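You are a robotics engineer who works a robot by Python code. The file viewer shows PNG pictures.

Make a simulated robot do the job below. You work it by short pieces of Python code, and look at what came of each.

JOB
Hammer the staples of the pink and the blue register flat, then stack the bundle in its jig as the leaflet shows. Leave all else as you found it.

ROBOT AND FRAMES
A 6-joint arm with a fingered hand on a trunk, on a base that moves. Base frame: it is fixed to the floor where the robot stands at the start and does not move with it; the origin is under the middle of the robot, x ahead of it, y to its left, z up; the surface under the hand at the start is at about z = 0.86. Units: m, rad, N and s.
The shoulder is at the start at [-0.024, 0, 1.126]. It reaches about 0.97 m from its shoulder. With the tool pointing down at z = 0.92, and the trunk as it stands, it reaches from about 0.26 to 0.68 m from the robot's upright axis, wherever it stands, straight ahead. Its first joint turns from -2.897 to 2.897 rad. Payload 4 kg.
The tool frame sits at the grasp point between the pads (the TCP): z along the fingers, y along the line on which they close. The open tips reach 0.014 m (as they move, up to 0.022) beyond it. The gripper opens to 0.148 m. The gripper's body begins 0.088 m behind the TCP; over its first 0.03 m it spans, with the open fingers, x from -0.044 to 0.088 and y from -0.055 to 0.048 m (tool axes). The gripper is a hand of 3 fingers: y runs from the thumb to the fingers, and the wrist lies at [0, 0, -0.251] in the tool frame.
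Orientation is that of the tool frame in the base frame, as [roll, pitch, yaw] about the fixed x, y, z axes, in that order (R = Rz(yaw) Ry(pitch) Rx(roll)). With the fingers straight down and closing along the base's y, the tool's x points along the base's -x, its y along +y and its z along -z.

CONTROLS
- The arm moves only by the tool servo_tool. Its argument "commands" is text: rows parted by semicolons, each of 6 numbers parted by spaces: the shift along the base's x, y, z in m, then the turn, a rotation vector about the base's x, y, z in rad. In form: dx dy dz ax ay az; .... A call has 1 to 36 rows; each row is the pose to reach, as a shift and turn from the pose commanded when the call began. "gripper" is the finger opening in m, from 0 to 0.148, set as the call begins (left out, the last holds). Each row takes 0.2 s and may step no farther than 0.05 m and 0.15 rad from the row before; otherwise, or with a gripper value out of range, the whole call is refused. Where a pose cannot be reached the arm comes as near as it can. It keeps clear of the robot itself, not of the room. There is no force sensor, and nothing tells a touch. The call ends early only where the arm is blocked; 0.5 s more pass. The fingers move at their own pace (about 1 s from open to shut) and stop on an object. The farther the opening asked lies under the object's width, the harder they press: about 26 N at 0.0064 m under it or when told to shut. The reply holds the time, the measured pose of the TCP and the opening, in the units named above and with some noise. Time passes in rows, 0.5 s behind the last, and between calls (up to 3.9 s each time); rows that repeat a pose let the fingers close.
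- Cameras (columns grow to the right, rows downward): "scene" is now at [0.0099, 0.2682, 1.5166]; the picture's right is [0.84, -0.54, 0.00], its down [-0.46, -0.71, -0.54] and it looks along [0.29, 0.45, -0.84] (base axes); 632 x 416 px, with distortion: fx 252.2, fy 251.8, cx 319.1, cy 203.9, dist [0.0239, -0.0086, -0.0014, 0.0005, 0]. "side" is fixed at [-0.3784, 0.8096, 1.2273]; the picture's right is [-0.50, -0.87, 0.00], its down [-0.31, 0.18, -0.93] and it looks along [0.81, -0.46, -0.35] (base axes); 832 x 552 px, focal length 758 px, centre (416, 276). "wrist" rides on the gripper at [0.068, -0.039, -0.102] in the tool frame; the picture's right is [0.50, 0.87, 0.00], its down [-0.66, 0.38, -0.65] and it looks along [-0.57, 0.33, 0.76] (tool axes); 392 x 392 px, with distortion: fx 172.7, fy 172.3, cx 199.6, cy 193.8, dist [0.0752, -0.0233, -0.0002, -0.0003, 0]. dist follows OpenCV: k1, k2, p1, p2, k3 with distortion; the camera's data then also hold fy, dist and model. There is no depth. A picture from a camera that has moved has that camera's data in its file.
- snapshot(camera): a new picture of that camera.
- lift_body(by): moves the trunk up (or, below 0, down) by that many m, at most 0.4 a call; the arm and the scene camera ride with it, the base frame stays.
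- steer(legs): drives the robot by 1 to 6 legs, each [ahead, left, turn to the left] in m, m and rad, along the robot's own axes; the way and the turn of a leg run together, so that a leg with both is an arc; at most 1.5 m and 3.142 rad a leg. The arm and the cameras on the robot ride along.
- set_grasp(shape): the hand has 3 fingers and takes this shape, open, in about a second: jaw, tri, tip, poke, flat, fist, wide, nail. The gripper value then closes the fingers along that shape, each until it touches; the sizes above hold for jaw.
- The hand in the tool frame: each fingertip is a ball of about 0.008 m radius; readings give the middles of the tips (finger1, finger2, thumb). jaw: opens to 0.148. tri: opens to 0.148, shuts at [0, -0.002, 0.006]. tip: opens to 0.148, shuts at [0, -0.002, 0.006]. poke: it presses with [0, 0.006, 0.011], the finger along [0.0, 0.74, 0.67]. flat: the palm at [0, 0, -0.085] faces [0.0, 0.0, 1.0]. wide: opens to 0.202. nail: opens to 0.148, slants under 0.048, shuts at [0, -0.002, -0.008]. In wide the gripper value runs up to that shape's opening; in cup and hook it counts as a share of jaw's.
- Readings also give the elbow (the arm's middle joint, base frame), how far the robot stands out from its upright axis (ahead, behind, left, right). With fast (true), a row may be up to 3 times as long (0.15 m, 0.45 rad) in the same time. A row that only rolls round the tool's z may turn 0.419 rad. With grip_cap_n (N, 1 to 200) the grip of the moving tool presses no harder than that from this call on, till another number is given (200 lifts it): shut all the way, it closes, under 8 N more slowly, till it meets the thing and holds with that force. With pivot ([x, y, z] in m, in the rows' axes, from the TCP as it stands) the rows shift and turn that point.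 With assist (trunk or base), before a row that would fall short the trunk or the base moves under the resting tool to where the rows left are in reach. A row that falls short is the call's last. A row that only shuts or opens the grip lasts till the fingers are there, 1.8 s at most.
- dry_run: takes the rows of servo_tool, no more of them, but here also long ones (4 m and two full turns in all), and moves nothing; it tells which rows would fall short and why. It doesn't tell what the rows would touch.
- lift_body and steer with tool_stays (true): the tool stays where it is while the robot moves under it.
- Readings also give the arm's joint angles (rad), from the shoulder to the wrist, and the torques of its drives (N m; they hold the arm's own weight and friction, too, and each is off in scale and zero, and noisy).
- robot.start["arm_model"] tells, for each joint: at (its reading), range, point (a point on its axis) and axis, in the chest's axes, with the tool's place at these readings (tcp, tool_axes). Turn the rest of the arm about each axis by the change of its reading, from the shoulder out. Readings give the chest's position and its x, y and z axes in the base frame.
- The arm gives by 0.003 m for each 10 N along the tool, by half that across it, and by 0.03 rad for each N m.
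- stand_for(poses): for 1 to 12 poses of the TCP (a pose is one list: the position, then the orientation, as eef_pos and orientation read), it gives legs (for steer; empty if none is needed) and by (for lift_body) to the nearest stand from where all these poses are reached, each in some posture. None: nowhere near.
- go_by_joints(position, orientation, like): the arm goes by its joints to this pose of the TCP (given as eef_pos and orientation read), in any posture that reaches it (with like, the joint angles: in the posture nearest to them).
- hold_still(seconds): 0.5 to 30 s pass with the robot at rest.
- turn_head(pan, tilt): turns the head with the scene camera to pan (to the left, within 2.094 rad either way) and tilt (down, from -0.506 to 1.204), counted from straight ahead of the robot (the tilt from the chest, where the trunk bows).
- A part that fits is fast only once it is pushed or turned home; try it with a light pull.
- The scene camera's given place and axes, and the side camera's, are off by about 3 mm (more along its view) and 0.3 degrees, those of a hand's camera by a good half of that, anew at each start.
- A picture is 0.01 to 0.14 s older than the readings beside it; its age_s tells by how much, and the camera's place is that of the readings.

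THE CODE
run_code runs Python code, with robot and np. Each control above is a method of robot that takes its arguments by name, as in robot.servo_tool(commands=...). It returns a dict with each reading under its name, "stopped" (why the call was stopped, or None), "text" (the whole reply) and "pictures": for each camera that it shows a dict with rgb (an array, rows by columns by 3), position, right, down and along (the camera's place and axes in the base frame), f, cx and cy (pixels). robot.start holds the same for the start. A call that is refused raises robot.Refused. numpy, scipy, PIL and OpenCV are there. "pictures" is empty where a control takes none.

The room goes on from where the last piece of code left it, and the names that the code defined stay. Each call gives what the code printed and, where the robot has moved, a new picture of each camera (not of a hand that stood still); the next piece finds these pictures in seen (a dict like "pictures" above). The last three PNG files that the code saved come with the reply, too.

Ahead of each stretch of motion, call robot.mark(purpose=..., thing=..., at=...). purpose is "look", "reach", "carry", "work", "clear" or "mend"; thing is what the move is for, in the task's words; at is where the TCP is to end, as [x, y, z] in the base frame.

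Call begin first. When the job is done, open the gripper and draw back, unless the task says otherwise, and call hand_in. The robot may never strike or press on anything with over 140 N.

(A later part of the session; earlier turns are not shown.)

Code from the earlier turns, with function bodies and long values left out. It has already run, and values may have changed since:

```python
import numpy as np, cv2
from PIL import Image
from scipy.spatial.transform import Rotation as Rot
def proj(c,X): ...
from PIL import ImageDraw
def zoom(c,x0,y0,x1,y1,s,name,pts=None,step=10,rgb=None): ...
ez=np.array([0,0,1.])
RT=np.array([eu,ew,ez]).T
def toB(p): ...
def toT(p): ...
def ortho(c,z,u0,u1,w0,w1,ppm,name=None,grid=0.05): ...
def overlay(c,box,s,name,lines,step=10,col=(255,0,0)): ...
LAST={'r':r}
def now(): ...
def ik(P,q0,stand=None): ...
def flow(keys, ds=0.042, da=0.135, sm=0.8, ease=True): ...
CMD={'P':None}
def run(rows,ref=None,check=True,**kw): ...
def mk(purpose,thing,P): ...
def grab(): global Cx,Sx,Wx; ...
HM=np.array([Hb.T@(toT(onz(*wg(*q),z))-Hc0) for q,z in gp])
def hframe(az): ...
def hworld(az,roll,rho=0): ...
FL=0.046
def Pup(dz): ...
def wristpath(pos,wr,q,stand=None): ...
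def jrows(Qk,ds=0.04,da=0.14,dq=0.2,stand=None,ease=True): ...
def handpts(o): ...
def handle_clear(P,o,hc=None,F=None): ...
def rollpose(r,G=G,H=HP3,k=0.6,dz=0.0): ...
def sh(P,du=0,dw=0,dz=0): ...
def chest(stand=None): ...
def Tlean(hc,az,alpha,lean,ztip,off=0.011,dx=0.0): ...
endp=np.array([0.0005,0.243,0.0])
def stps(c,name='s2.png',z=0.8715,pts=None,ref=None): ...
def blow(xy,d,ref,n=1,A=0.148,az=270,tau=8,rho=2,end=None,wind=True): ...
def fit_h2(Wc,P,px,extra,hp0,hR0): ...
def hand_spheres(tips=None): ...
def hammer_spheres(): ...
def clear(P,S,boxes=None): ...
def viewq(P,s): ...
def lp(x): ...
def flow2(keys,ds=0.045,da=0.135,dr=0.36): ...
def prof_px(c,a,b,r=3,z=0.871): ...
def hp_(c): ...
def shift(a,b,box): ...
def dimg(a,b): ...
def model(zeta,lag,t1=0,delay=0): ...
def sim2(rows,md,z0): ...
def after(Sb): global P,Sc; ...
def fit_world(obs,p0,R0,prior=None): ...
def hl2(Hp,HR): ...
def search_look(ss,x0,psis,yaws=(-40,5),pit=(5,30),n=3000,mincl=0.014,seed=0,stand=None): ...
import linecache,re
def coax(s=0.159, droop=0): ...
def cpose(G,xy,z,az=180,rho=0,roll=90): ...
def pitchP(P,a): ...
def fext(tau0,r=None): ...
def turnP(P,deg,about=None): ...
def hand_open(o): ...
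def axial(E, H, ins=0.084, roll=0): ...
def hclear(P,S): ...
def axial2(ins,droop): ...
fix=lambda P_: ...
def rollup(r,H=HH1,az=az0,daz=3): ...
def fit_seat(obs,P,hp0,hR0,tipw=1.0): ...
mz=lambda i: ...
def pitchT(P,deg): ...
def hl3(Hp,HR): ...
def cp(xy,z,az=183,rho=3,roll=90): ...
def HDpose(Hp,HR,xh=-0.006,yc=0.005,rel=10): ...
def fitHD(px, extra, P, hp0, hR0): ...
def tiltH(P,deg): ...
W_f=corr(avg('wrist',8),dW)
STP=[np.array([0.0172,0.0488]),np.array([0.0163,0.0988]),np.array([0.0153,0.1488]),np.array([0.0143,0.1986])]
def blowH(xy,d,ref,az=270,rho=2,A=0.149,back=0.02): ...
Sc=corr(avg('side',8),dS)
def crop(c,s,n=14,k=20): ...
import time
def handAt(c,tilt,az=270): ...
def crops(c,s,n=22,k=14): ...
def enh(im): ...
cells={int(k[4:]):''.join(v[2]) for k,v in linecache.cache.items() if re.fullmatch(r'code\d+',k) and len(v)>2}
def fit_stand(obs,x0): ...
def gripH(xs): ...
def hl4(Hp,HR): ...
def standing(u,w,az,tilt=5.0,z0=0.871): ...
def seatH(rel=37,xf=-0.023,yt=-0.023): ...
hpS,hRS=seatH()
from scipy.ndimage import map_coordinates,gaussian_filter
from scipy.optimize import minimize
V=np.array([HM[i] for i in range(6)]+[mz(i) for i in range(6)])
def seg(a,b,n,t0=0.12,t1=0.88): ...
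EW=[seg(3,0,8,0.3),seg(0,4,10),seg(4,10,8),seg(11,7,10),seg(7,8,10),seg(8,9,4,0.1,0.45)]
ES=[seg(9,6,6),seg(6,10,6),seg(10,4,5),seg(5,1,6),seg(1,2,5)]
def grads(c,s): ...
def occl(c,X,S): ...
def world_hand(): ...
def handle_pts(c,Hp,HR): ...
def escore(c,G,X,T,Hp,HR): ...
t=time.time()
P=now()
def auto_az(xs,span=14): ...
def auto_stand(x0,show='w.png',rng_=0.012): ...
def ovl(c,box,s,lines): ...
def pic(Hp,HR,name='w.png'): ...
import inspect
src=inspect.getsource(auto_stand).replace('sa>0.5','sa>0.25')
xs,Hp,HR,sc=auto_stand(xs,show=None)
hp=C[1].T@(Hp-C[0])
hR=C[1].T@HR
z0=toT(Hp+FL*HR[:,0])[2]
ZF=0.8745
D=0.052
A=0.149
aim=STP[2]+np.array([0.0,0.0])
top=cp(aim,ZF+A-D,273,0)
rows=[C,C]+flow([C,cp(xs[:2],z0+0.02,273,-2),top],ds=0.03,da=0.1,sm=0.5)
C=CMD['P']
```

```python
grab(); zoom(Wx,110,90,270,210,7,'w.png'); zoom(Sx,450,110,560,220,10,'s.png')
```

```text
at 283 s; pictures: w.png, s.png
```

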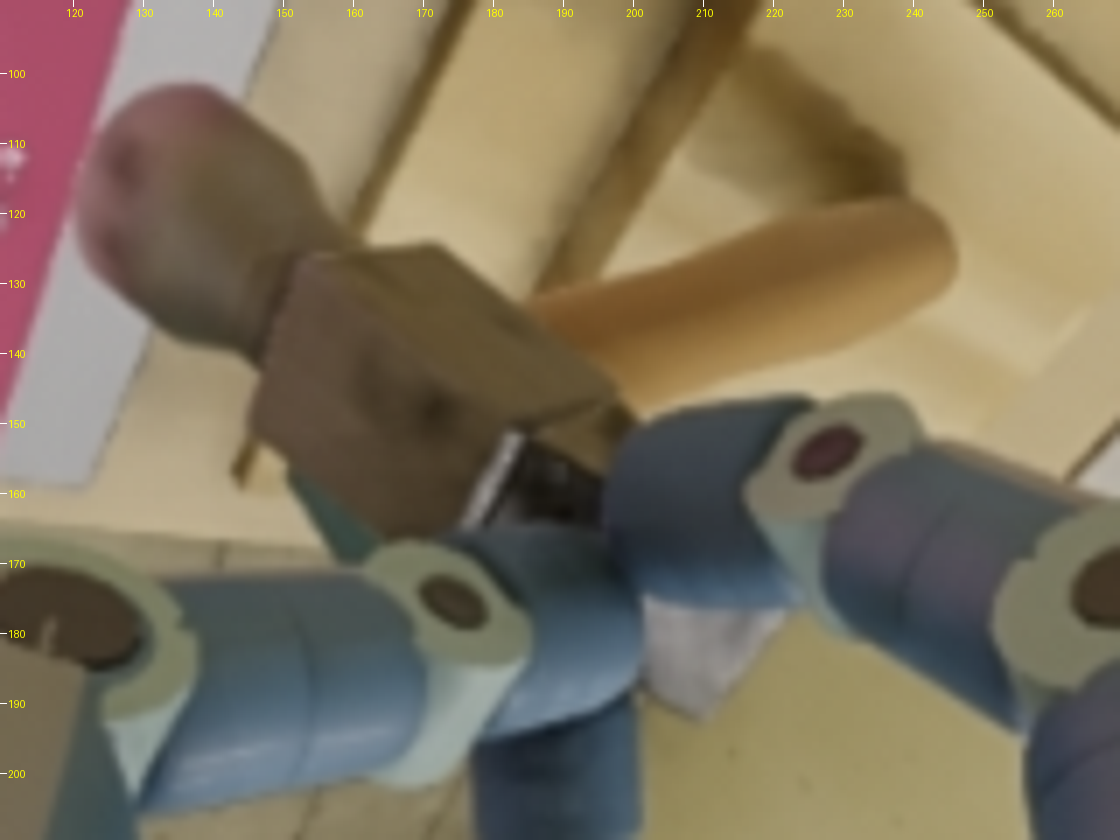

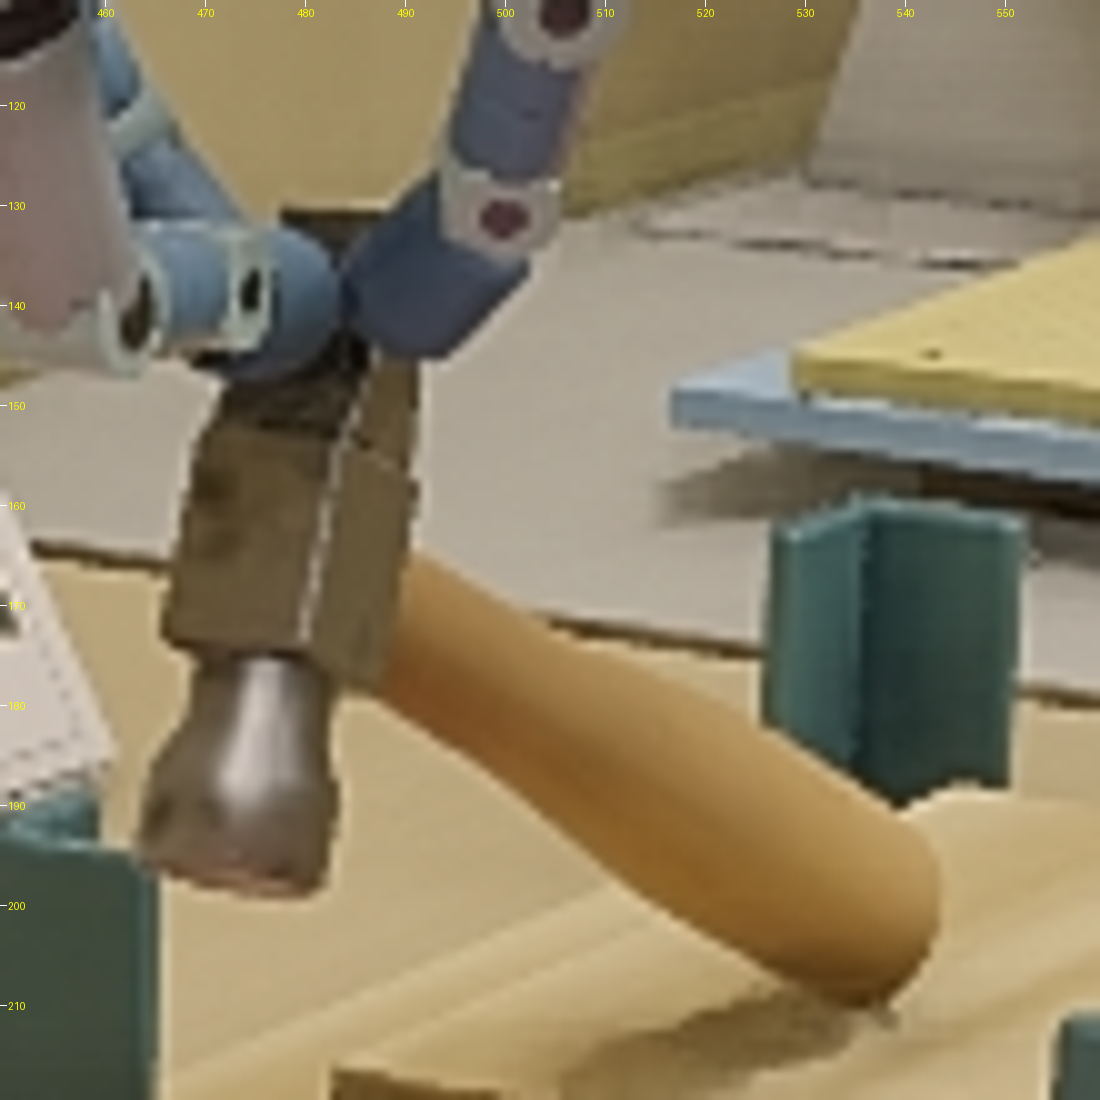

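```python
obs=[(Wx,HM[4],(210,192),1),(Wx,HM[7],(183.5,151),1),(Wx,mz(1),(197.5,145),1),(Wx,mz(2),(171.5,124),1),(Wx,mz(3),(153,126),1),(Wx,HM[3],(145.5,149),1),(Wx,endp,(239,126),.7),
 (Sx,HM[6],(477.5,130.5),1),(Sx,HM[0],(483.5,153),1),(Sx,mz(0),(470,152),1),(Sx,HM[3],(479.5,175),1),(Sx,mz(3),(465.5,173),1),(Sx,HM[1],(491,157.5),1),(Sx,HM[2],(487.5,179),1),(Sx,(FL,0,0),(472.5,196.5),.7),(Sx,endp,(536,200.5),.7)]
C=CMD['P']
hp,hR,res=fit_seat(obs,C,hp,hR,0); print(hp.round(4),hR.round(3),res)
Hp=C[0]+C[1]@hp; HR=C[1]@hR
print(toT(Hp).round(4),(RT.T@HR).round(3),'face',toT(Hp+HR[:,0]*FL).round(4),'end',toT(Hp+HR@endp).round(4))
P=now(); print([(HR.T@(P[0]+P[1]@np.array(t)-Hp)).round(4) for t in LAST['r']['fingertips']])
Pd=cp(STP[2],0.8738,273.5,-5.3); print(toT(Pd[0]),(RT.T@Pd[1]).round(2),clear(Pd,hand_spheres()),ik(Pd,np.array(LAST['r']['joint angles'])))
```

```text
[-0.0031 -0.0258  0.0331] [[-0.039  0.006 -0.999]
 [-0.878  0.477  0.038]
 [ 0.477  0.879 -0.013]] [ 0.8  1.   0.4 -1.   1.6  0.2 -0.4 -0.9 -1.1 -0.9 -1.6 -0.3  0.3 -0.6
  0.6  0.2  1.1 -0.6  1.  -0.7  0.6 -0.5  1.   0.2  0.3 -0.5 -0.1 -0.2
  0.2  0.6  0.7 -0.1  0.   0.  -0. ]
[0.0124 0.149  0.9952] [[-0.411  0.908  0.083]
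 [-0.06   0.064 -0.996]
 [-0.909 -0.415  0.029]] face [-0.0066  0.1462  0.9534] end [0.2327 0.1644 0.894 ]
[array([-0.0383, -0.0137, -0.0155]), array([-0.0384, -0.0144,  0.0148]), array([-0.036 , -0.0214, -0.0002])]
[0.00639644 0.14992626 0.95956178] [[-0.05  0.56  0.83]
 [ 1.   -0.    0.06]
 [ 0.04  0.83 -0.56]] [(0.0501, 'pink', 23), (0.0591, 'plate', 23)] (array([-0.14264199,  0.67022279,  0.        ,  1.71275789, -1.16356946,
        1.15427861,  2.4962858 ]), np.float64(1.1473962008704892e-06))
at 283 s; pictures: none, as the robot has not moved
```

```python
f0=toT(Hp+HR[:,0]*FL)
mid=cp((f0[:2]+STP[2])/2+np.array([0.002,0]),(f0[2]+0.8738)/2,273.8,-15)
rows=flow([C,mid,Pd],ds=0.016,da=0.06,sm=0.4); print(len(rows))
mk('mend','hammer',Pd)
r=run(rows,C)
grab(); pic(*standing(STP[2][0],STP[2][1],273.5))
for k in sorted(cells):
    m=re.findall(r"set_grasp\([^)]*\)|grip_cap_n=\d+",cells[k])
    if m: print(k,m)
zoom(W_f,100,80,300,250,5,'f.png')
```

```text
7
t 284.7 stopped None | TCP [0.0041 0.1496 0.964 ] z [ 0.829  0.065 -0.556] y [ 0.558 -0.005  0.83 ] | grip 0.0193 [[0.0167, 0.0092, 0.007], [-0.0184, 0.0105, 0.0074], [0.0, -0.0177, 0.0065]]
  base [-0.122 -0.365] 0.003 q [-0.147, 0.66, 0.0, 1.717, -1.159, 1.157, 2.492] tau [1.99, -12.69, -0.42, -2.95, 0.42, -0.7, 0.01] chest z 1.128
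at 285 s; pictures: scene, wrist, side, w.png, f.png
```

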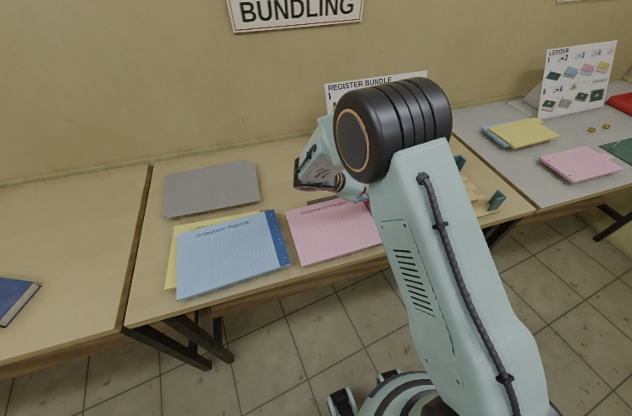

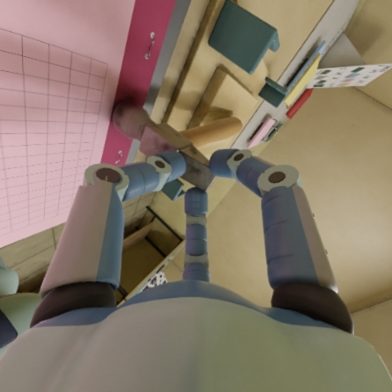

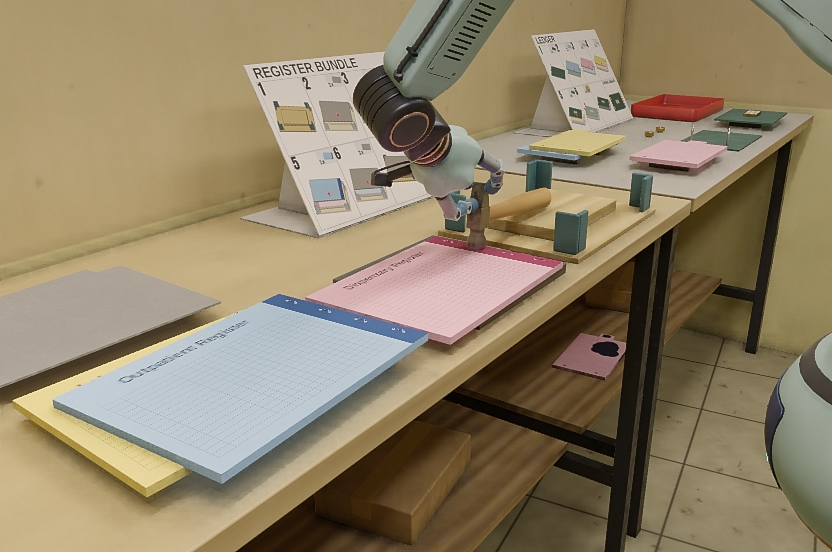

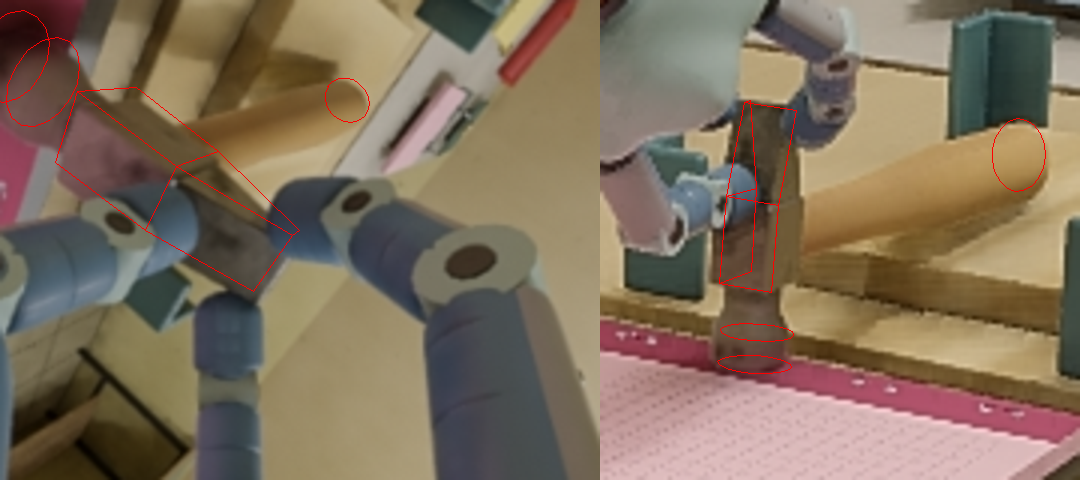

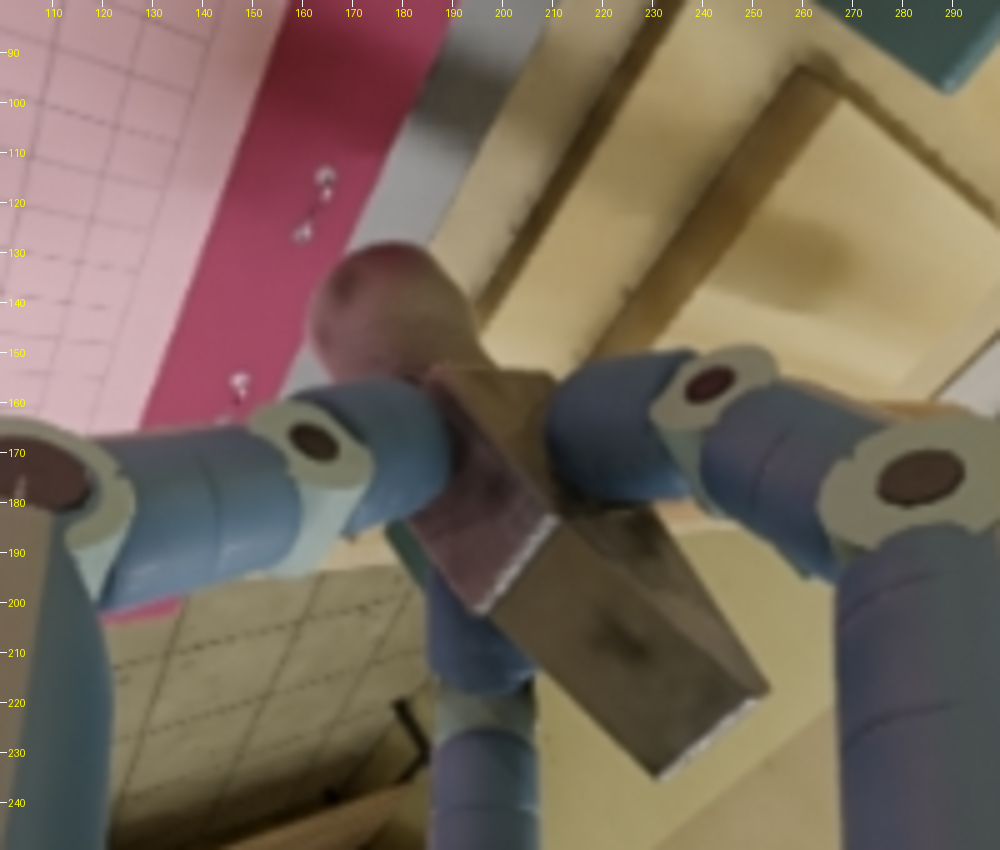

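```python
for nm,box in [('pink text',(345,243,418,285)),('pink left corner',(298,280,335,305)),('pink front corner',(425,315,455,340)),('pink right corner',(545,255,570,280)),('post',(550,205,590,255))]: print(nm,shift(Sc,Sx,box))
zoom(Sx,290,225,580,355,4,'s.png'); zoom(Sc,290,225,580,355,4,'s0.png')
```

```text
pink text [ 1.602 -0.95 ]
pink left corner [ 0.073 -0.426]
pink front corner [ 1.039 -2.16 ]
pink right corner [ 0.085 -0.421]
post [0.021 0.043]
at 285 s; pictures: s.png, s0.png
```

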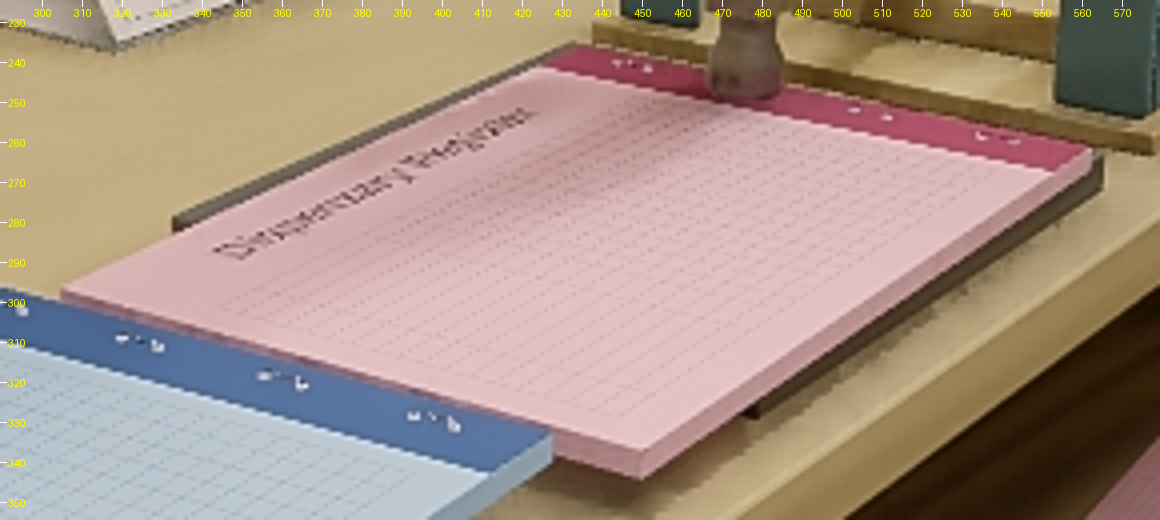

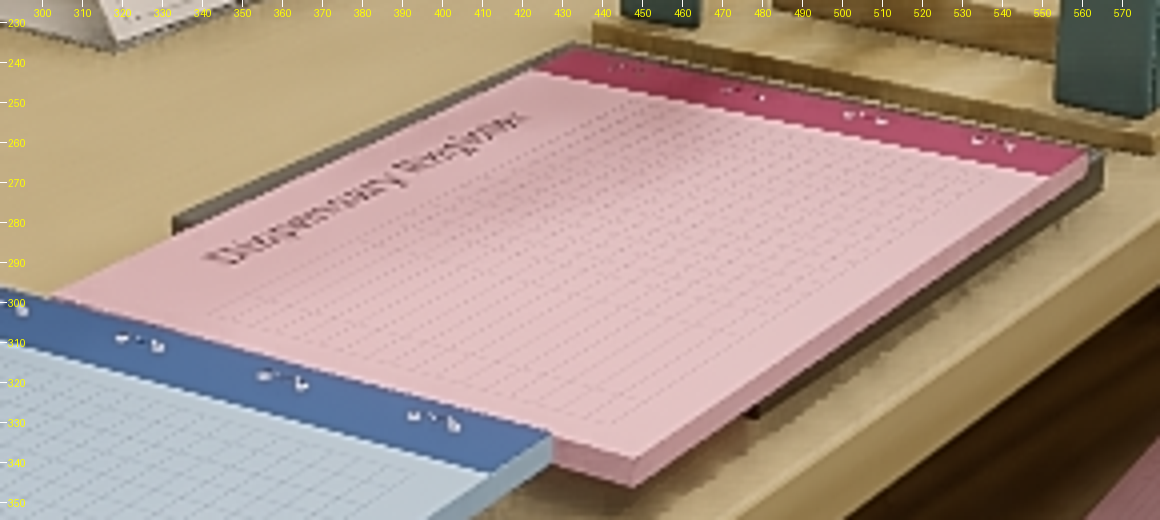

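```python
xs,Hp,HR,sc=auto_stand([0.016,0.1487,273.5],show=None)
hpS,hRS=seatH(rel=10,xf=-0.011,yt=-0.0195); print(hpS.round(4),[(hRS.T@(np.array(t)-hpS)).round(4) for t in ([0.017,0.0075,0.0045],[0,-0.0195,0.0045])])
off=np.array([0.001,0.001,0])
def gripH(xs,dz=0.002):
    Hp,HR=standing(*xs); R=HR@hRS.T; return sh((Hp-R@hpS,R),off[0],off[1],dz)
G=gripH(xs); C=CMD['P']
rows=[C]+flow([C,G],ds=0.02,da=0.145,sm=0); print(len(rows),toT(G[0]),ik(G,np.array(LAST['r']['joint angles']))[0].round(2))
HO=hand_open(0.055)
def hd_clear(P,Hp,HR,S):
    X=(P[0]+S[:,:3]@P[1].T-Hp)@HR; d=np.maximum(np.abs(X-[-0.0015,0,0])-[0.0475,0.013,0.012],0); return (np.linalg.norm(d,axis=1)-S[:,3]).min().round(4)
print([hd_clear(p,Hp,HR,HO) for p in rows])
for s,az in ((STP[0],298),(STP[1],283),(STP[2],270),(STP[3],265)):
    G_=gripH([s[0],s[1],az]); print(ik(G_,np.array(LAST['r']['joint angles']))[0].round(2),ik(sh(G_,dz=0.1),np.array(LAST['r']['joint angles']))[0].round(2),ik(sh(G_,dz=-0.05),np.array(LAST['r']['joint angles']))[0].round(2))
```

```text
stand u 0.0100 w 0.1477 az 274.5 (1.03) dz 2.70 roll -0.3 score 0.73 n 53
[ 0.     -0.0014  0.0141] [array([-0.011 ,  0.0071, -0.017 ]), array([-0.0063, -0.0195,  0.    ])]
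9 [0.01517208 0.14904872 0.93408384] [ 0.23  0.56  0.    1.61 -0.07  0.81  1.32]
[np.float64(0.0001), np.float64(0.0016), np.float64(0.0042), np.float64(0.0064), np.float64(0.0083), np.float64(0.0085), np.float64(0.0088), np.float64(0.0093), np.float64(0.0095)]
[ 0.3   0.37  0.    2.   -0.04  0.59  0.82] [ 0.31  0.19  0.    1.91 -0.03  0.84  0.8 ] [ 0.29  0.47  0.    2.01 -0.05  0.47  0.84]
[ 0.26  0.46  0.    1.81 -0.07  0.7   1.14] [ 0.27  0.31  0.    1.72 -0.05  0.93  1.11] [ 0.26  0.56  0.    1.82 -0.08  0.6   1.16]
[ 0.23  0.57  0.    1.6  -0.07  0.82  1.39] [ 0.24  0.44  0.    1.51 -0.06  1.04  1.37] [ 0.23  0.66  0.    1.61 -0.08  0.73  1.41]
[ 0.21  0.69  0.    1.37 -0.07  0.95  1.49] [ 0.22  0.57  0.    1.27 -0.06  1.16  1.47] [ 0.21  0.76  0.    1.38 -0.08  0.86  1.5 ]
at 285 s; pictures: none, as the robot has not moved
```

```python
mk('reach','hammer',G)
r=run(rows,C,gripper=0.055)
grab(); xs,Hp,HR,sc=auto_stand(xs)
ortho(Wx,0.871,-0.01,0.06,0.02,0.24,4500,'o.png',grid=0.01)
```

```text
t 287.5 stopped None | TCP [0.015  0.1484 0.9358] z [ 0.086  0.007 -0.996] y [0.994 0.074 0.086] | grip 0.0566 [[0.0312, 0.018, 0.0056], [-0.0309, 0.0175, 0.0062], [0.0, -0.0363, 0.0063]]
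  base [-0.122 -0.365] 0.003 q [0.225, 0.557, 0.0, 1.625, -0.075, 0.805, 1.326] tau [1.29, -18.98, -0.27, -6.48, -0.15, -0.11, 0.01] chest z 1.1281
stand u 0.0104 w 0.1476 az 272.5 (0.58) dz 2.19 roll -1.3 score 0.75 n 72
at 288 s; pictures: scene, wrist, side, w.png, o.png
```

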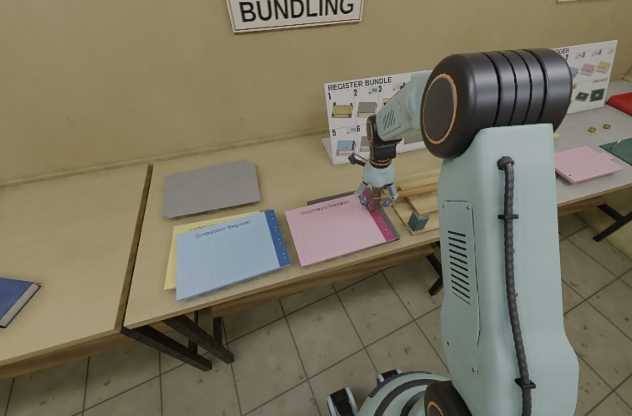

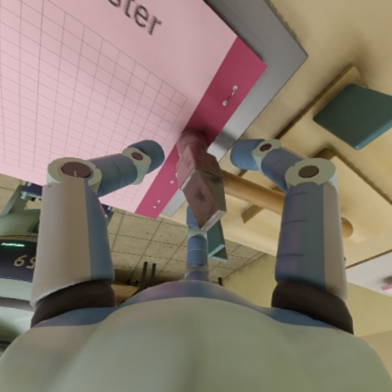

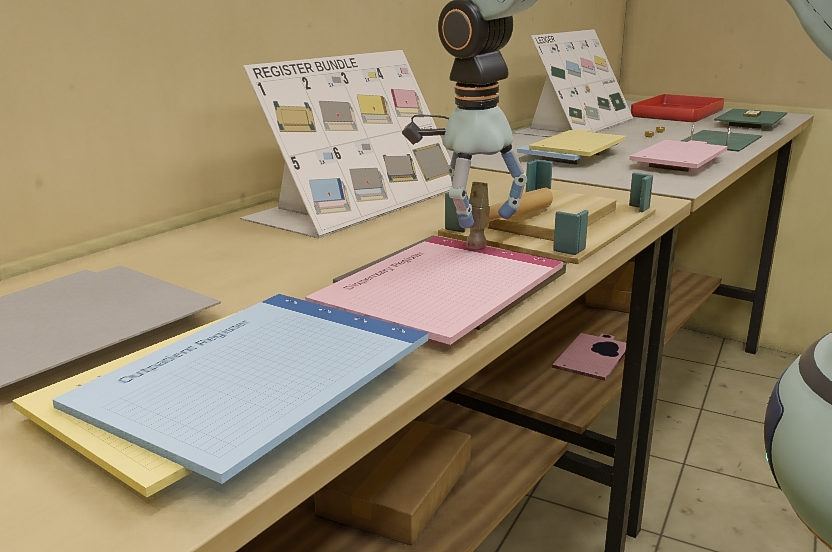

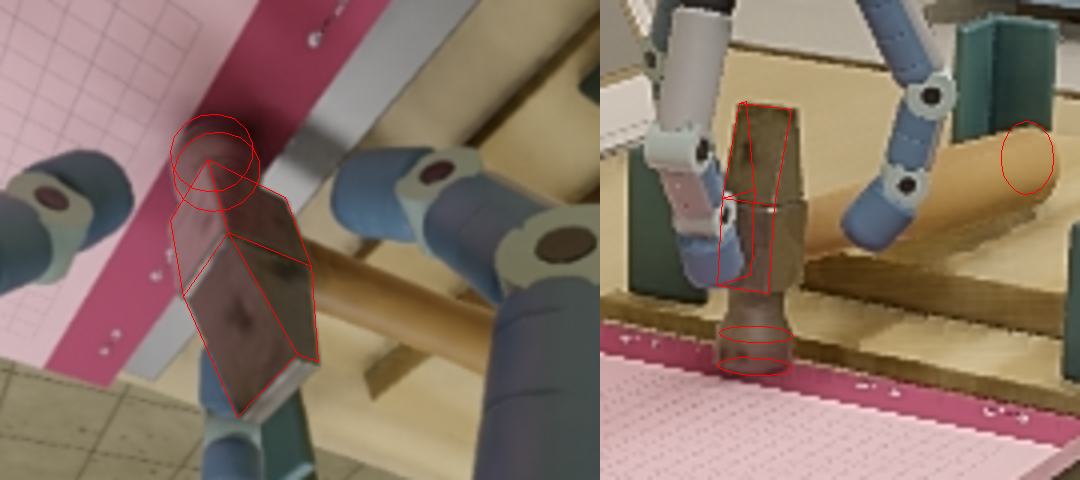

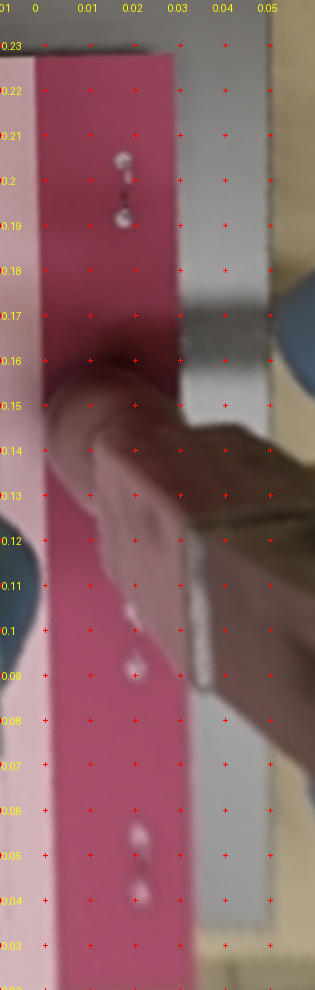

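```python
STP=[np.array([0.021,0.048]),np.array([0.020,0.098]),np.array([0.0187,0.148]),np.array([0.0175,0.198])]
C=CMD['P']; P=now(); hp=P[1].T@(Hp-P[0]); hR=P[1].T@HR; print(hp.round(4),hpS.round(4))
d=STP[2]-xs[:2]-np.array([0.003,0]); K=sh(C,d[0],d[1],0.0005)   # hand pose at contact
top=sh(K,dz=A-D)
rows=[C,C,C]+flow([C,sh(C,0.002,0,0.02),top],ds=0.036,sm=0.4); print(len(rows))
mk('work','hammer the staples of the pink register',K)
r=run(rows,C,gripper=0.016,grip_cap_n=14)
grab(); P=now(); pic(P[0]+P[1]@hp,P[1]@hR)
```

```text
[ 0.0004 -0.0019  0.0156] [ 0.     -0.0014  0.0141]
7
t 290.2 stopped None | TCP [0.0204 0.1483 1.0308] z [ 0.083  0.008 -0.997] y [0.994 0.077 0.083] | grip 0.0259 [[0.018, 0.0091, 0.0053], [-0.0169, 0.0081, 0.005], [0.0006, -0.0126, 0.0024]]
  base [-0.122 -0.365] 0.003 q [0.243, 0.429, 0.0, 1.538, -0.056, 1.018, 1.286] tau [1.51, -18.87, -0.15, -8.55, -0.29, -0.23, -0.06] chest z 1.1281
at 290 s; pictures: scene, wrist, side, w.png
```

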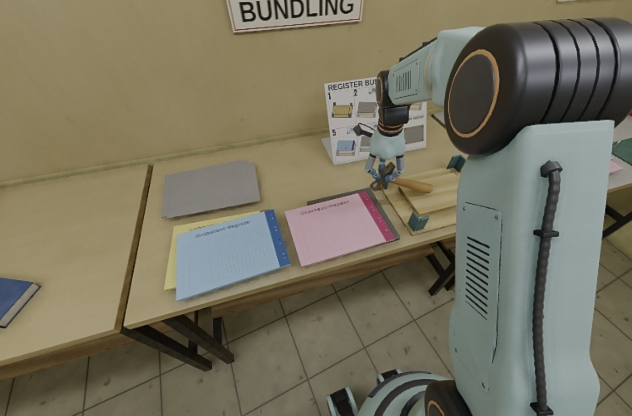

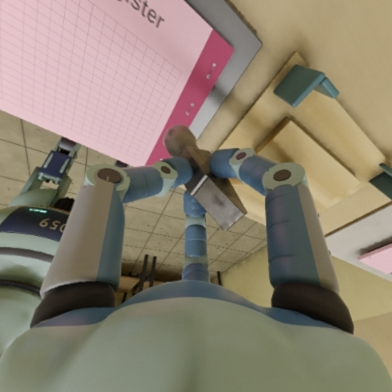

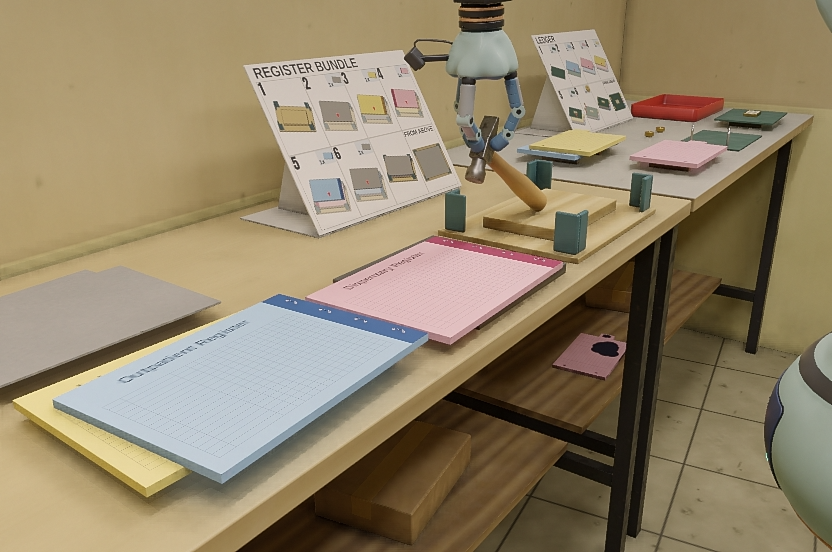

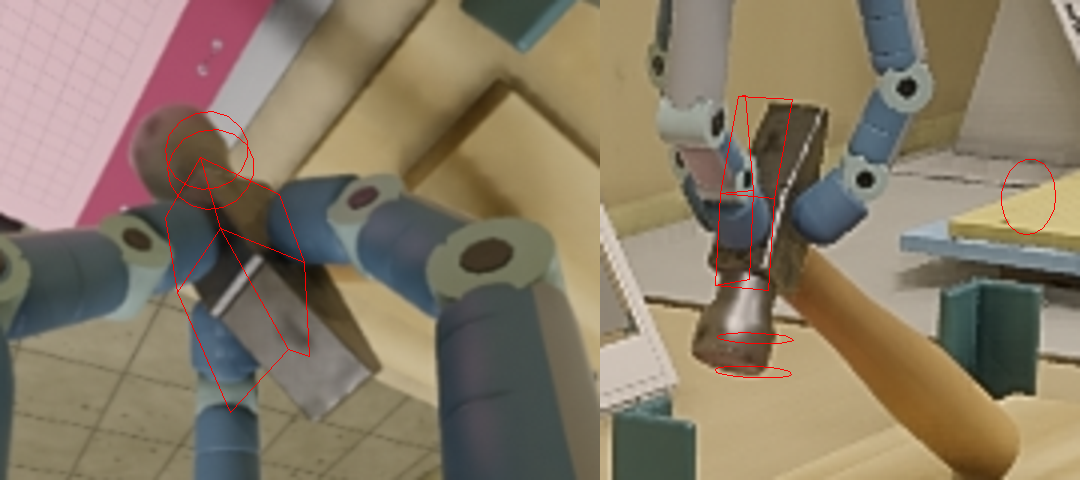

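```python
def auto_free(Hp0,HR0,show='w.png'):
    SH=world_hand(); sets=[]
    for c,E in ((Wx,EW),(Sx,ES+[handle_pts(Sx,Hp0,HR0)])):
        X=np.concatenate([e[0] for e in E]); T=np.concatenate([e[1] for e in E]); k=~occl(c,Hp0+X@HR0.T,SH)
        if k.any(): sets.append((c,X[k],T[k]))
    pose=lambda x:(Hp0+HR0@x[:3]*1e-3,HR0@Rot.from_rotvec(np.radians(x[3:]*[.4,1,.4])).as_matrix())
    x=np.zeros(6)
    for s in (2.2,1.0):
        Gs=[grads(c,s) for c,_,_ in sets]
        f=lambda x:-sum(np.tanh(escore(c,G,X,T,*pose(x))*s/0.12).sum() for (c,X,T),G in zip(sets,Gs))+0.02*(x[3:]**2).sum()
        if s>2: x=min(([a,b,c_,0,0,0] for a in np.arange(-6,7,2) for b in np.arange(-6,7,2) for c_ in (-2,0,2)),key=lambda y:f(np.array(y,float))); x=np.array(x,float)
        o=minimize(f,x,method='Nelder-Mead',options=dict(initial_simplex=np.r_[[x],x+np.eye(6)*s/2],xatol=.03,fatol=.005)); x=o.x
    Hp,HR=pose(x); P=now()
    print('free',x.round(1),'score %.2f'%(-o.fun/sum(len(s[1]) for s in sets)),'tips',[(HR.T@(P[0]+P[1]@np.array(t)-Hp)).round(4) for t in LAST['r']['fingertips']],'face',toT(Hp+FL*HR[:,0]).round(4),'end',toT(Hp+HR@endp).round(3))
    if show: pic(Hp,HR,show)
    return Hp,HR
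def hinged(P,az,xf=-0.011,yf=0.0):
    c=P[0]+P[1]@np.array([0,0.0085,0.005]); t=20
    for _ in range(5):
        HR=hworld(az,90,-t); Hp=c-HR@np.array([xf,yf,0]); t=np.degrees(np.arcsin((Hp[2]-0.895)/0.243))
    return Hp,HR
Ht,Rt=auto_free(*hinged(P,273))
c=P[0]+P[1]@np.array([0,0.0085,0.005]); g=Rt.T@(c-Ht); HRl=hworld(273,90,-5.3)
land=toT(c+HRl@(np.array([FL,0,0])-g)); print(g.round(4),land.round(4),land[2]-(A-D))
```

```text
free [ 1.3 -0.5 -0.2 -0.4  0.3 -1.3] score 0.75 tips [array([-0.0121,  0.0007, -0.0179]), array([-0.0123,  0.0004,  0.017 ]), array([-0.0022, -0.0183,  0.    ])] face [-7.000e-04  1.479e-01  9.766e-01] end [0.231 0.16  0.892]
[-0.0123  0.0004  0.0001] [0.0235 0.1488 0.9685] 0.8715235695710102
at 290 s; pictures: w.png
```

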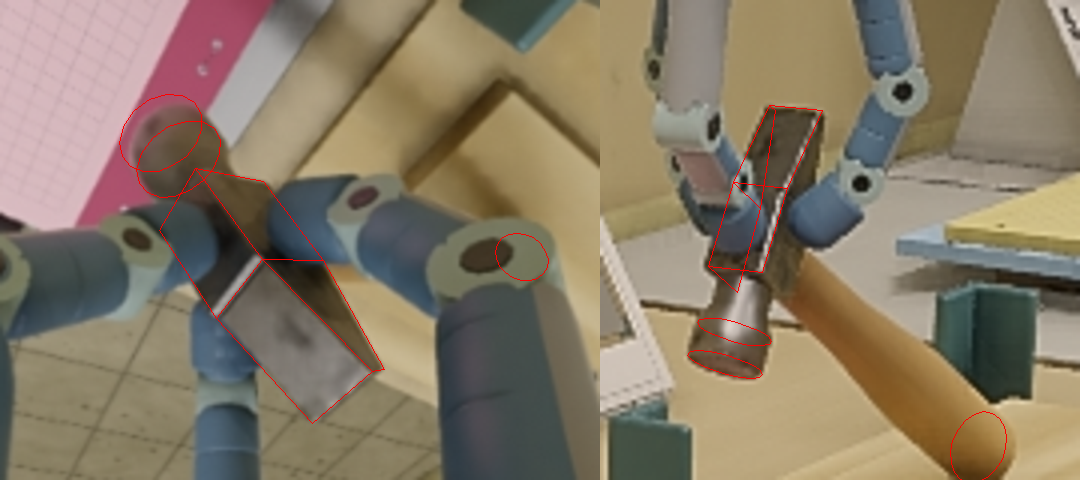

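```python
C=CMD['P']; b=sh(C,-0.006,-0.0005,-0.148); e=sh(b,dz=0.013)
r=run([b,e],C,fast=True)
grab(); xs,Hp,HR,sc=auto_stand([0.02,0.148,273]); P=now(); print([(HR.T@(P[0]+P[1]@np.array(t)-Hp)).round(4) for t in LAST['r']['fingertips']])
```

```text
t 291.1 stopped None | TCP [0.0164 0.1482 0.9028] z [ 0.09   0.013 -0.996] y [0.993 0.073 0.09 ] | grip 0.0256 [[0.016, 0.0055, 0.003], [-0.0158, 0.0043, 0.0034], [0.0, -0.0109, 0.0015]]
  base [-0.122 -0.365] 0.003 q [0.225, 0.611, 0.0, 1.634, -0.082, 0.737, 1.335] tau [-0.96, -14.05, -0.38, -3.4, 0.57, -0.26, -0.01] chest z 1.1282
stand u 0.0202 w 0.1495 az 274.0 (1.21) dz 2.13 roll 0.2 score 0.75 n 65
[array([ 0.0198, -0.0005, -0.0151]), array([ 0.0205, -0.0014,  0.0167]), array([ 0.0213, -0.0168,  0.001 ])]
at 291 s; pictures: scene, wrist, side, w.png
```

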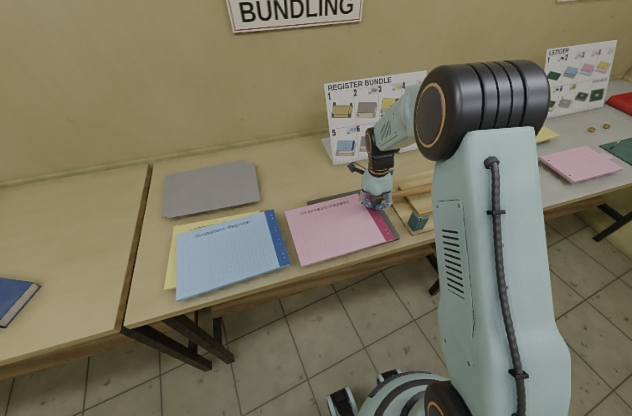

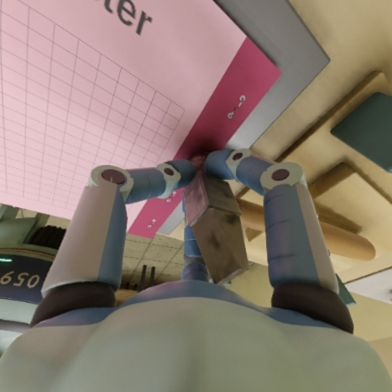

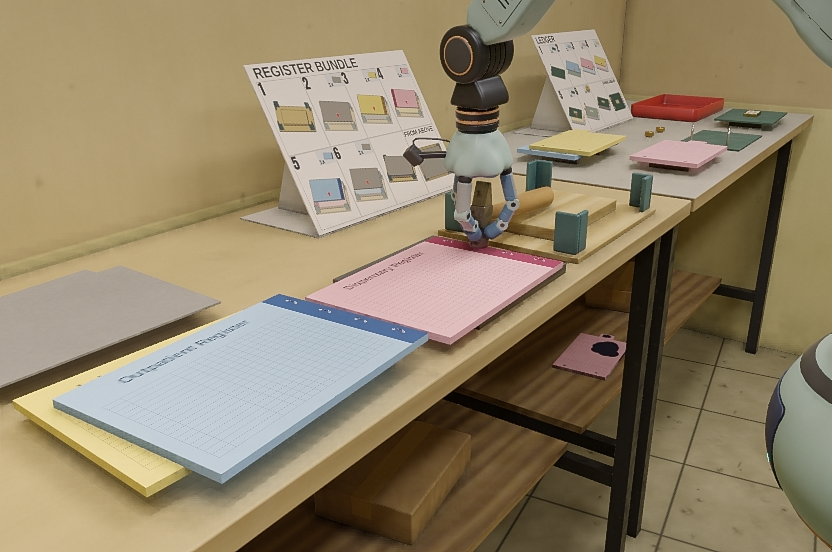

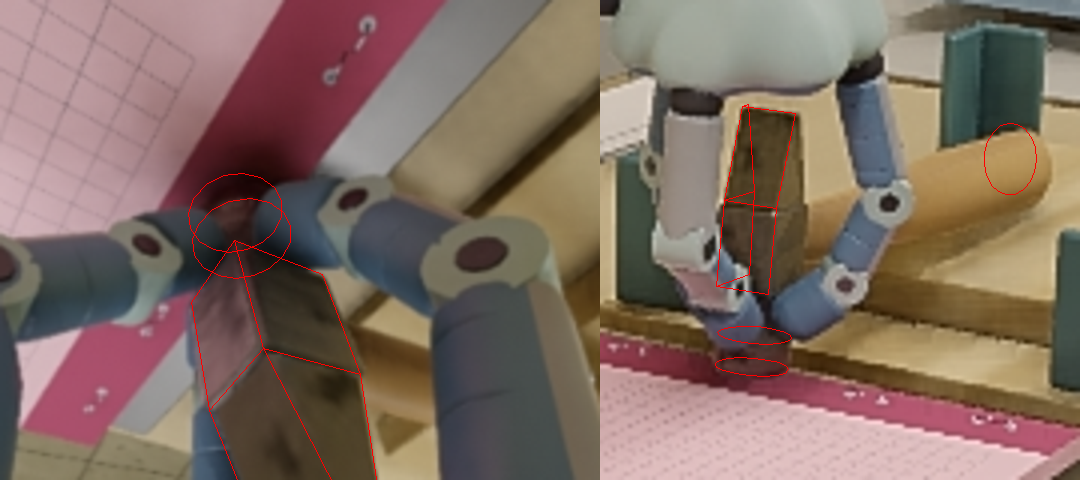

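```python
AZ=[297.5,285,273,261]
LOG=[]
def tipsH(Hp,HR):
    P=now(); return np.array([HR.T@(P[0]+P[1]@np.array(t)-Hp) for t in LAST['r']['fingertips']])
def quiet(f,*a,**k):
    import io,contextlib
    with contextlib.redirect_stdout(io.StringIO()) as s: o=f(*a,**k)
    if 'NOT RUN' in s.getvalue() or (isinstance(o,dict) and o.get('stopped')): print(s.getvalue()); raise RuntimeError('move failed')
    return o
def regrip():
    global xs,Hp,HR
    C=CMD['P']; G=gripH(xs)
    rows=flow([C,G],ds=0.024,da=0.12,sm=0,ease=False)
    quiet(run,rows,C,gripper=0.046)
    grab(); xs,Hp,HR,sc=auto_stand(xs,show=None,rng_=0.006)
    P=now(); e=P[1].T@(Hp-P[0])-hpS; LOG.append(('stand',xs.copy(),toT(Hp)[2],Sx,Wx))
    if sc<0.6 or np.abs(e).max()>0.005: pic(Hp,HR); raise RuntimeError('seat off %s %.2f'%(e.round(4),sc))
def lift(s,az):
    global Ht,Rt,land
    C=CMD['P']; h=(RT.T@hframe(az)[:,1])[:2]
    K=turnP(C,az-xs[2],about=xs[:2]); d=s-xs[:2]-0.0075*h; K=sh(K,d[0],d[1],0)
    top=sh(K,dz=A-D+0.001)
    far=np.linalg.norm(d)>0.02
    rows=[C,C]+flow([C,sh(C,0,0,0.012),top] if far else [C,top],ds=0.04,da=0.12,sm=0.4)
    quiet(run,rows,C,gripper=0.016,grip_cap_n=14)
    grab(); P=now(); t=np.array(LAST['r']['fingertips'])
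    Ht,Rt=quiet(auto_free,*hinged(P,az),show=None); T=tipsH(Ht,Rt)
    c=P[0]+P[1]@np.array([0,0.0085,0.005]); g=Rt.T@(c-Ht); h=RT.T@Rt[:,1]; az2=np.degrees(np.arctan2(-h[0],h[1]))%360
    land=toT(c+hworld(az2,90,-5.3)@(np.array([FL,0,0])-g))
    print('  top: g',g.round(4),'gap %.4f thumb %.4f'%(t[0,0]-t[1,0],t[2,1]),'az %.1f'%az2,'err',(land[:2]-s).round(4))
    if not(0.032<t[0,0]-t[1,0]<0.039 and t[2,1]<-0.009 and -0.018<g[0]<0 and -0.006<g[1]<0.01 and np.linalg.norm(land[:2]-s)<0.012): pic(Ht,Rt); raise RuntimeError('top check')
def strike1(s,az,ZF=0.8735):
    global xs,Hp,HR
    C=CMD['P']; e=s-land[:2]
    b=sh(C,e[0],e[1],-np.sqrt(0.1495**2-e@e)); 
    quiet(run,[b,sh(b,dz=0.0165)],C,fast=True)
    grab(); xs,Hp,HR,sc=auto_stand([s[0]+0.002,s[1],az],show=None,rng_=0.009)
    print('  blow: drop %.4f'%(land[2]-ZF),'slide to',tipsH(Hp,HR)[:,0].round(4),'TCP-cmd %.4f'%(now()[0][2]-CMD['P'][0][2]))
    if sc<0.6: pic(Hp,HR); raise RuntimeError('stand check')
def cycle(i):
    regrip(); lift(STP[i],AZ[i]); strike1(STP[i],AZ[i])
for k in range(2): cycle(2)
pic(Hp,HR); print(LAST['r']['time'])
```

```text
stand u 0.0277 w 0.1466 az 273.2 (0.76) dz 1.75 roll -1.2 score 0.76 n 72
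Traceback (most recent call last):
  File "code235", line 42, in <module>
    for k in range(2): cycle(2)
                       ~~~~~^^^
  File "code235", line 41, in cycle
    regrip(); lift(STP[i],AZ[i]); strike1(STP[i],AZ[i])
    ~~~~~~^^
  File "code235", line 17, in regrip
    if sc<0.6 or np.abs(e).max()>0.005: pic(Hp,HR); raise RuntimeError('seat off %s %.2f'%(e.round(4),sc))
                                                    ^^^^^^^^^^^^^^^^^^^^^^^^^^^^^^^^^^^^^^^^^^^^^^^^^^^^^^
RuntimeError: seat off [-0.0032  0.0062  0.0022] 0.76
at 292 s; pictures: scene, wrist, side, w.png
```

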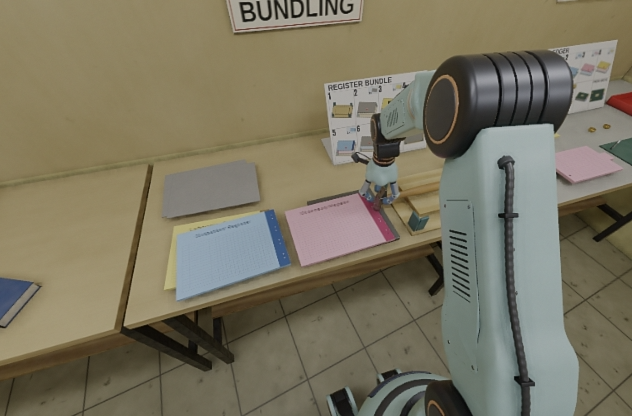

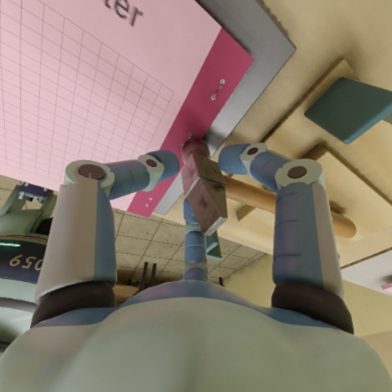

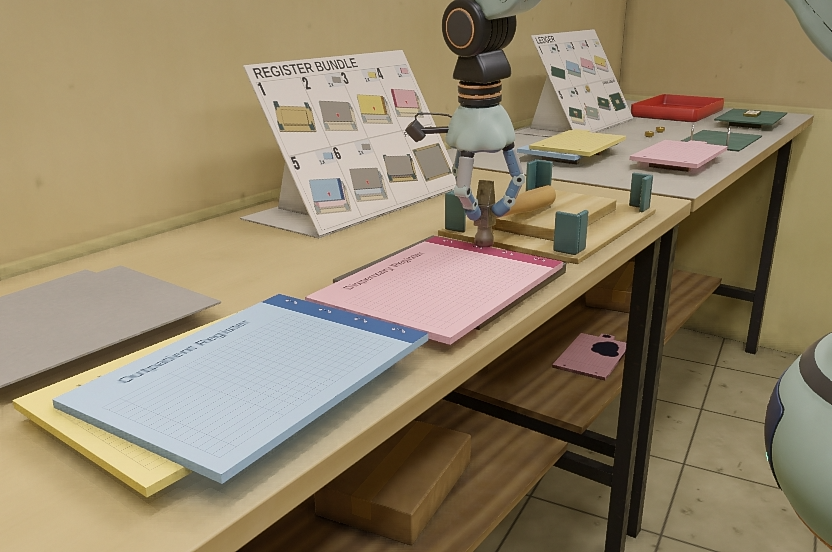

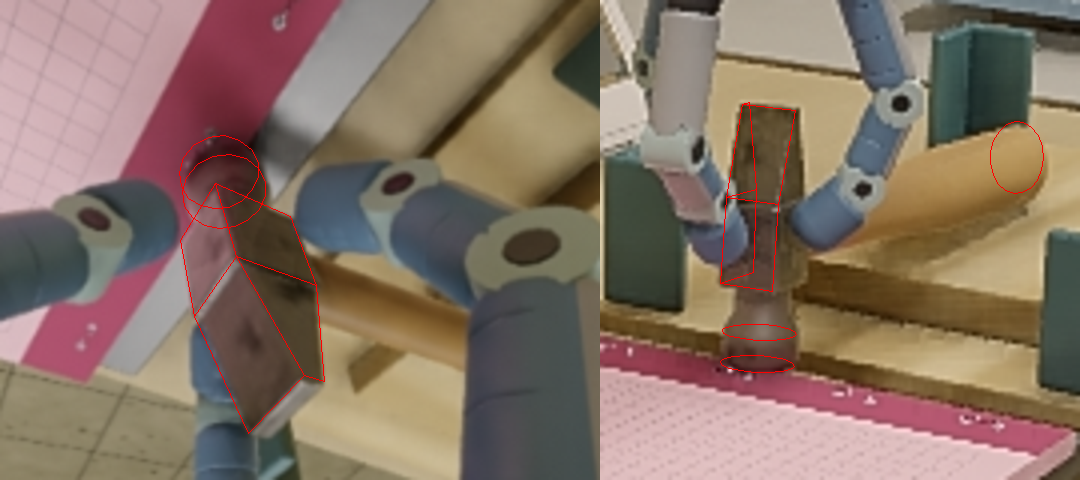

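```python
def regrip(hold=1):
    global xs,Hp,HR
    C=CMD['P']; G=gripH(xs)
    rows=[C]*hold+flow([C,G],ds=0.024,da=0.12,sm=0,ease=False)
    quiet(run,rows,C,gripper=0.046)
    grab(); xs,Hp,HR,sc=auto_stand(xs,show=None,rng_=0.009)
    P=now(); e=P[1].T@(Hp-P[0])-hpS; LOG.append(('stand',xs.copy(),toT(Hp)[2],Sx,Wx))
    if sc<0.6 or np.abs(e).max()>0.005: pic(Hp,HR); raise RuntimeError('seat off %s %.2f'%(e.round(4),sc))
regrip(0); lift(STP[2],AZ[2]); W_t=Wx; strike1(STP[2],AZ[2])
regrip(); 
pic(Hp,HR); print(LAST['r']['time'])
```

```text
stand u 0.0296 w 0.1459 az 274.5 (0.76) dz 1.03 roll -0.2 score 0.78 n 72
  top: g [-0.0153  0.002  -0.0013] gap 0.0350 thumb -0.0148 az 273.3 err [-0.0027 -0.0015]
stand u 0.0226 w 0.1478 az 273.8 (1.15) dz -0.09 roll -0.1 score 0.72 n 65
  blow: drop 0.0943 slide to [0.0164 0.0168 0.0177] TCP-cmd 0.0038
stand u 0.0241 w 0.1472 az 273.0 (0.68) dz 1.76 roll -0.6 score 0.78 n 71
297.6
at 298 s; pictures: scene, wrist, side, w.png
```

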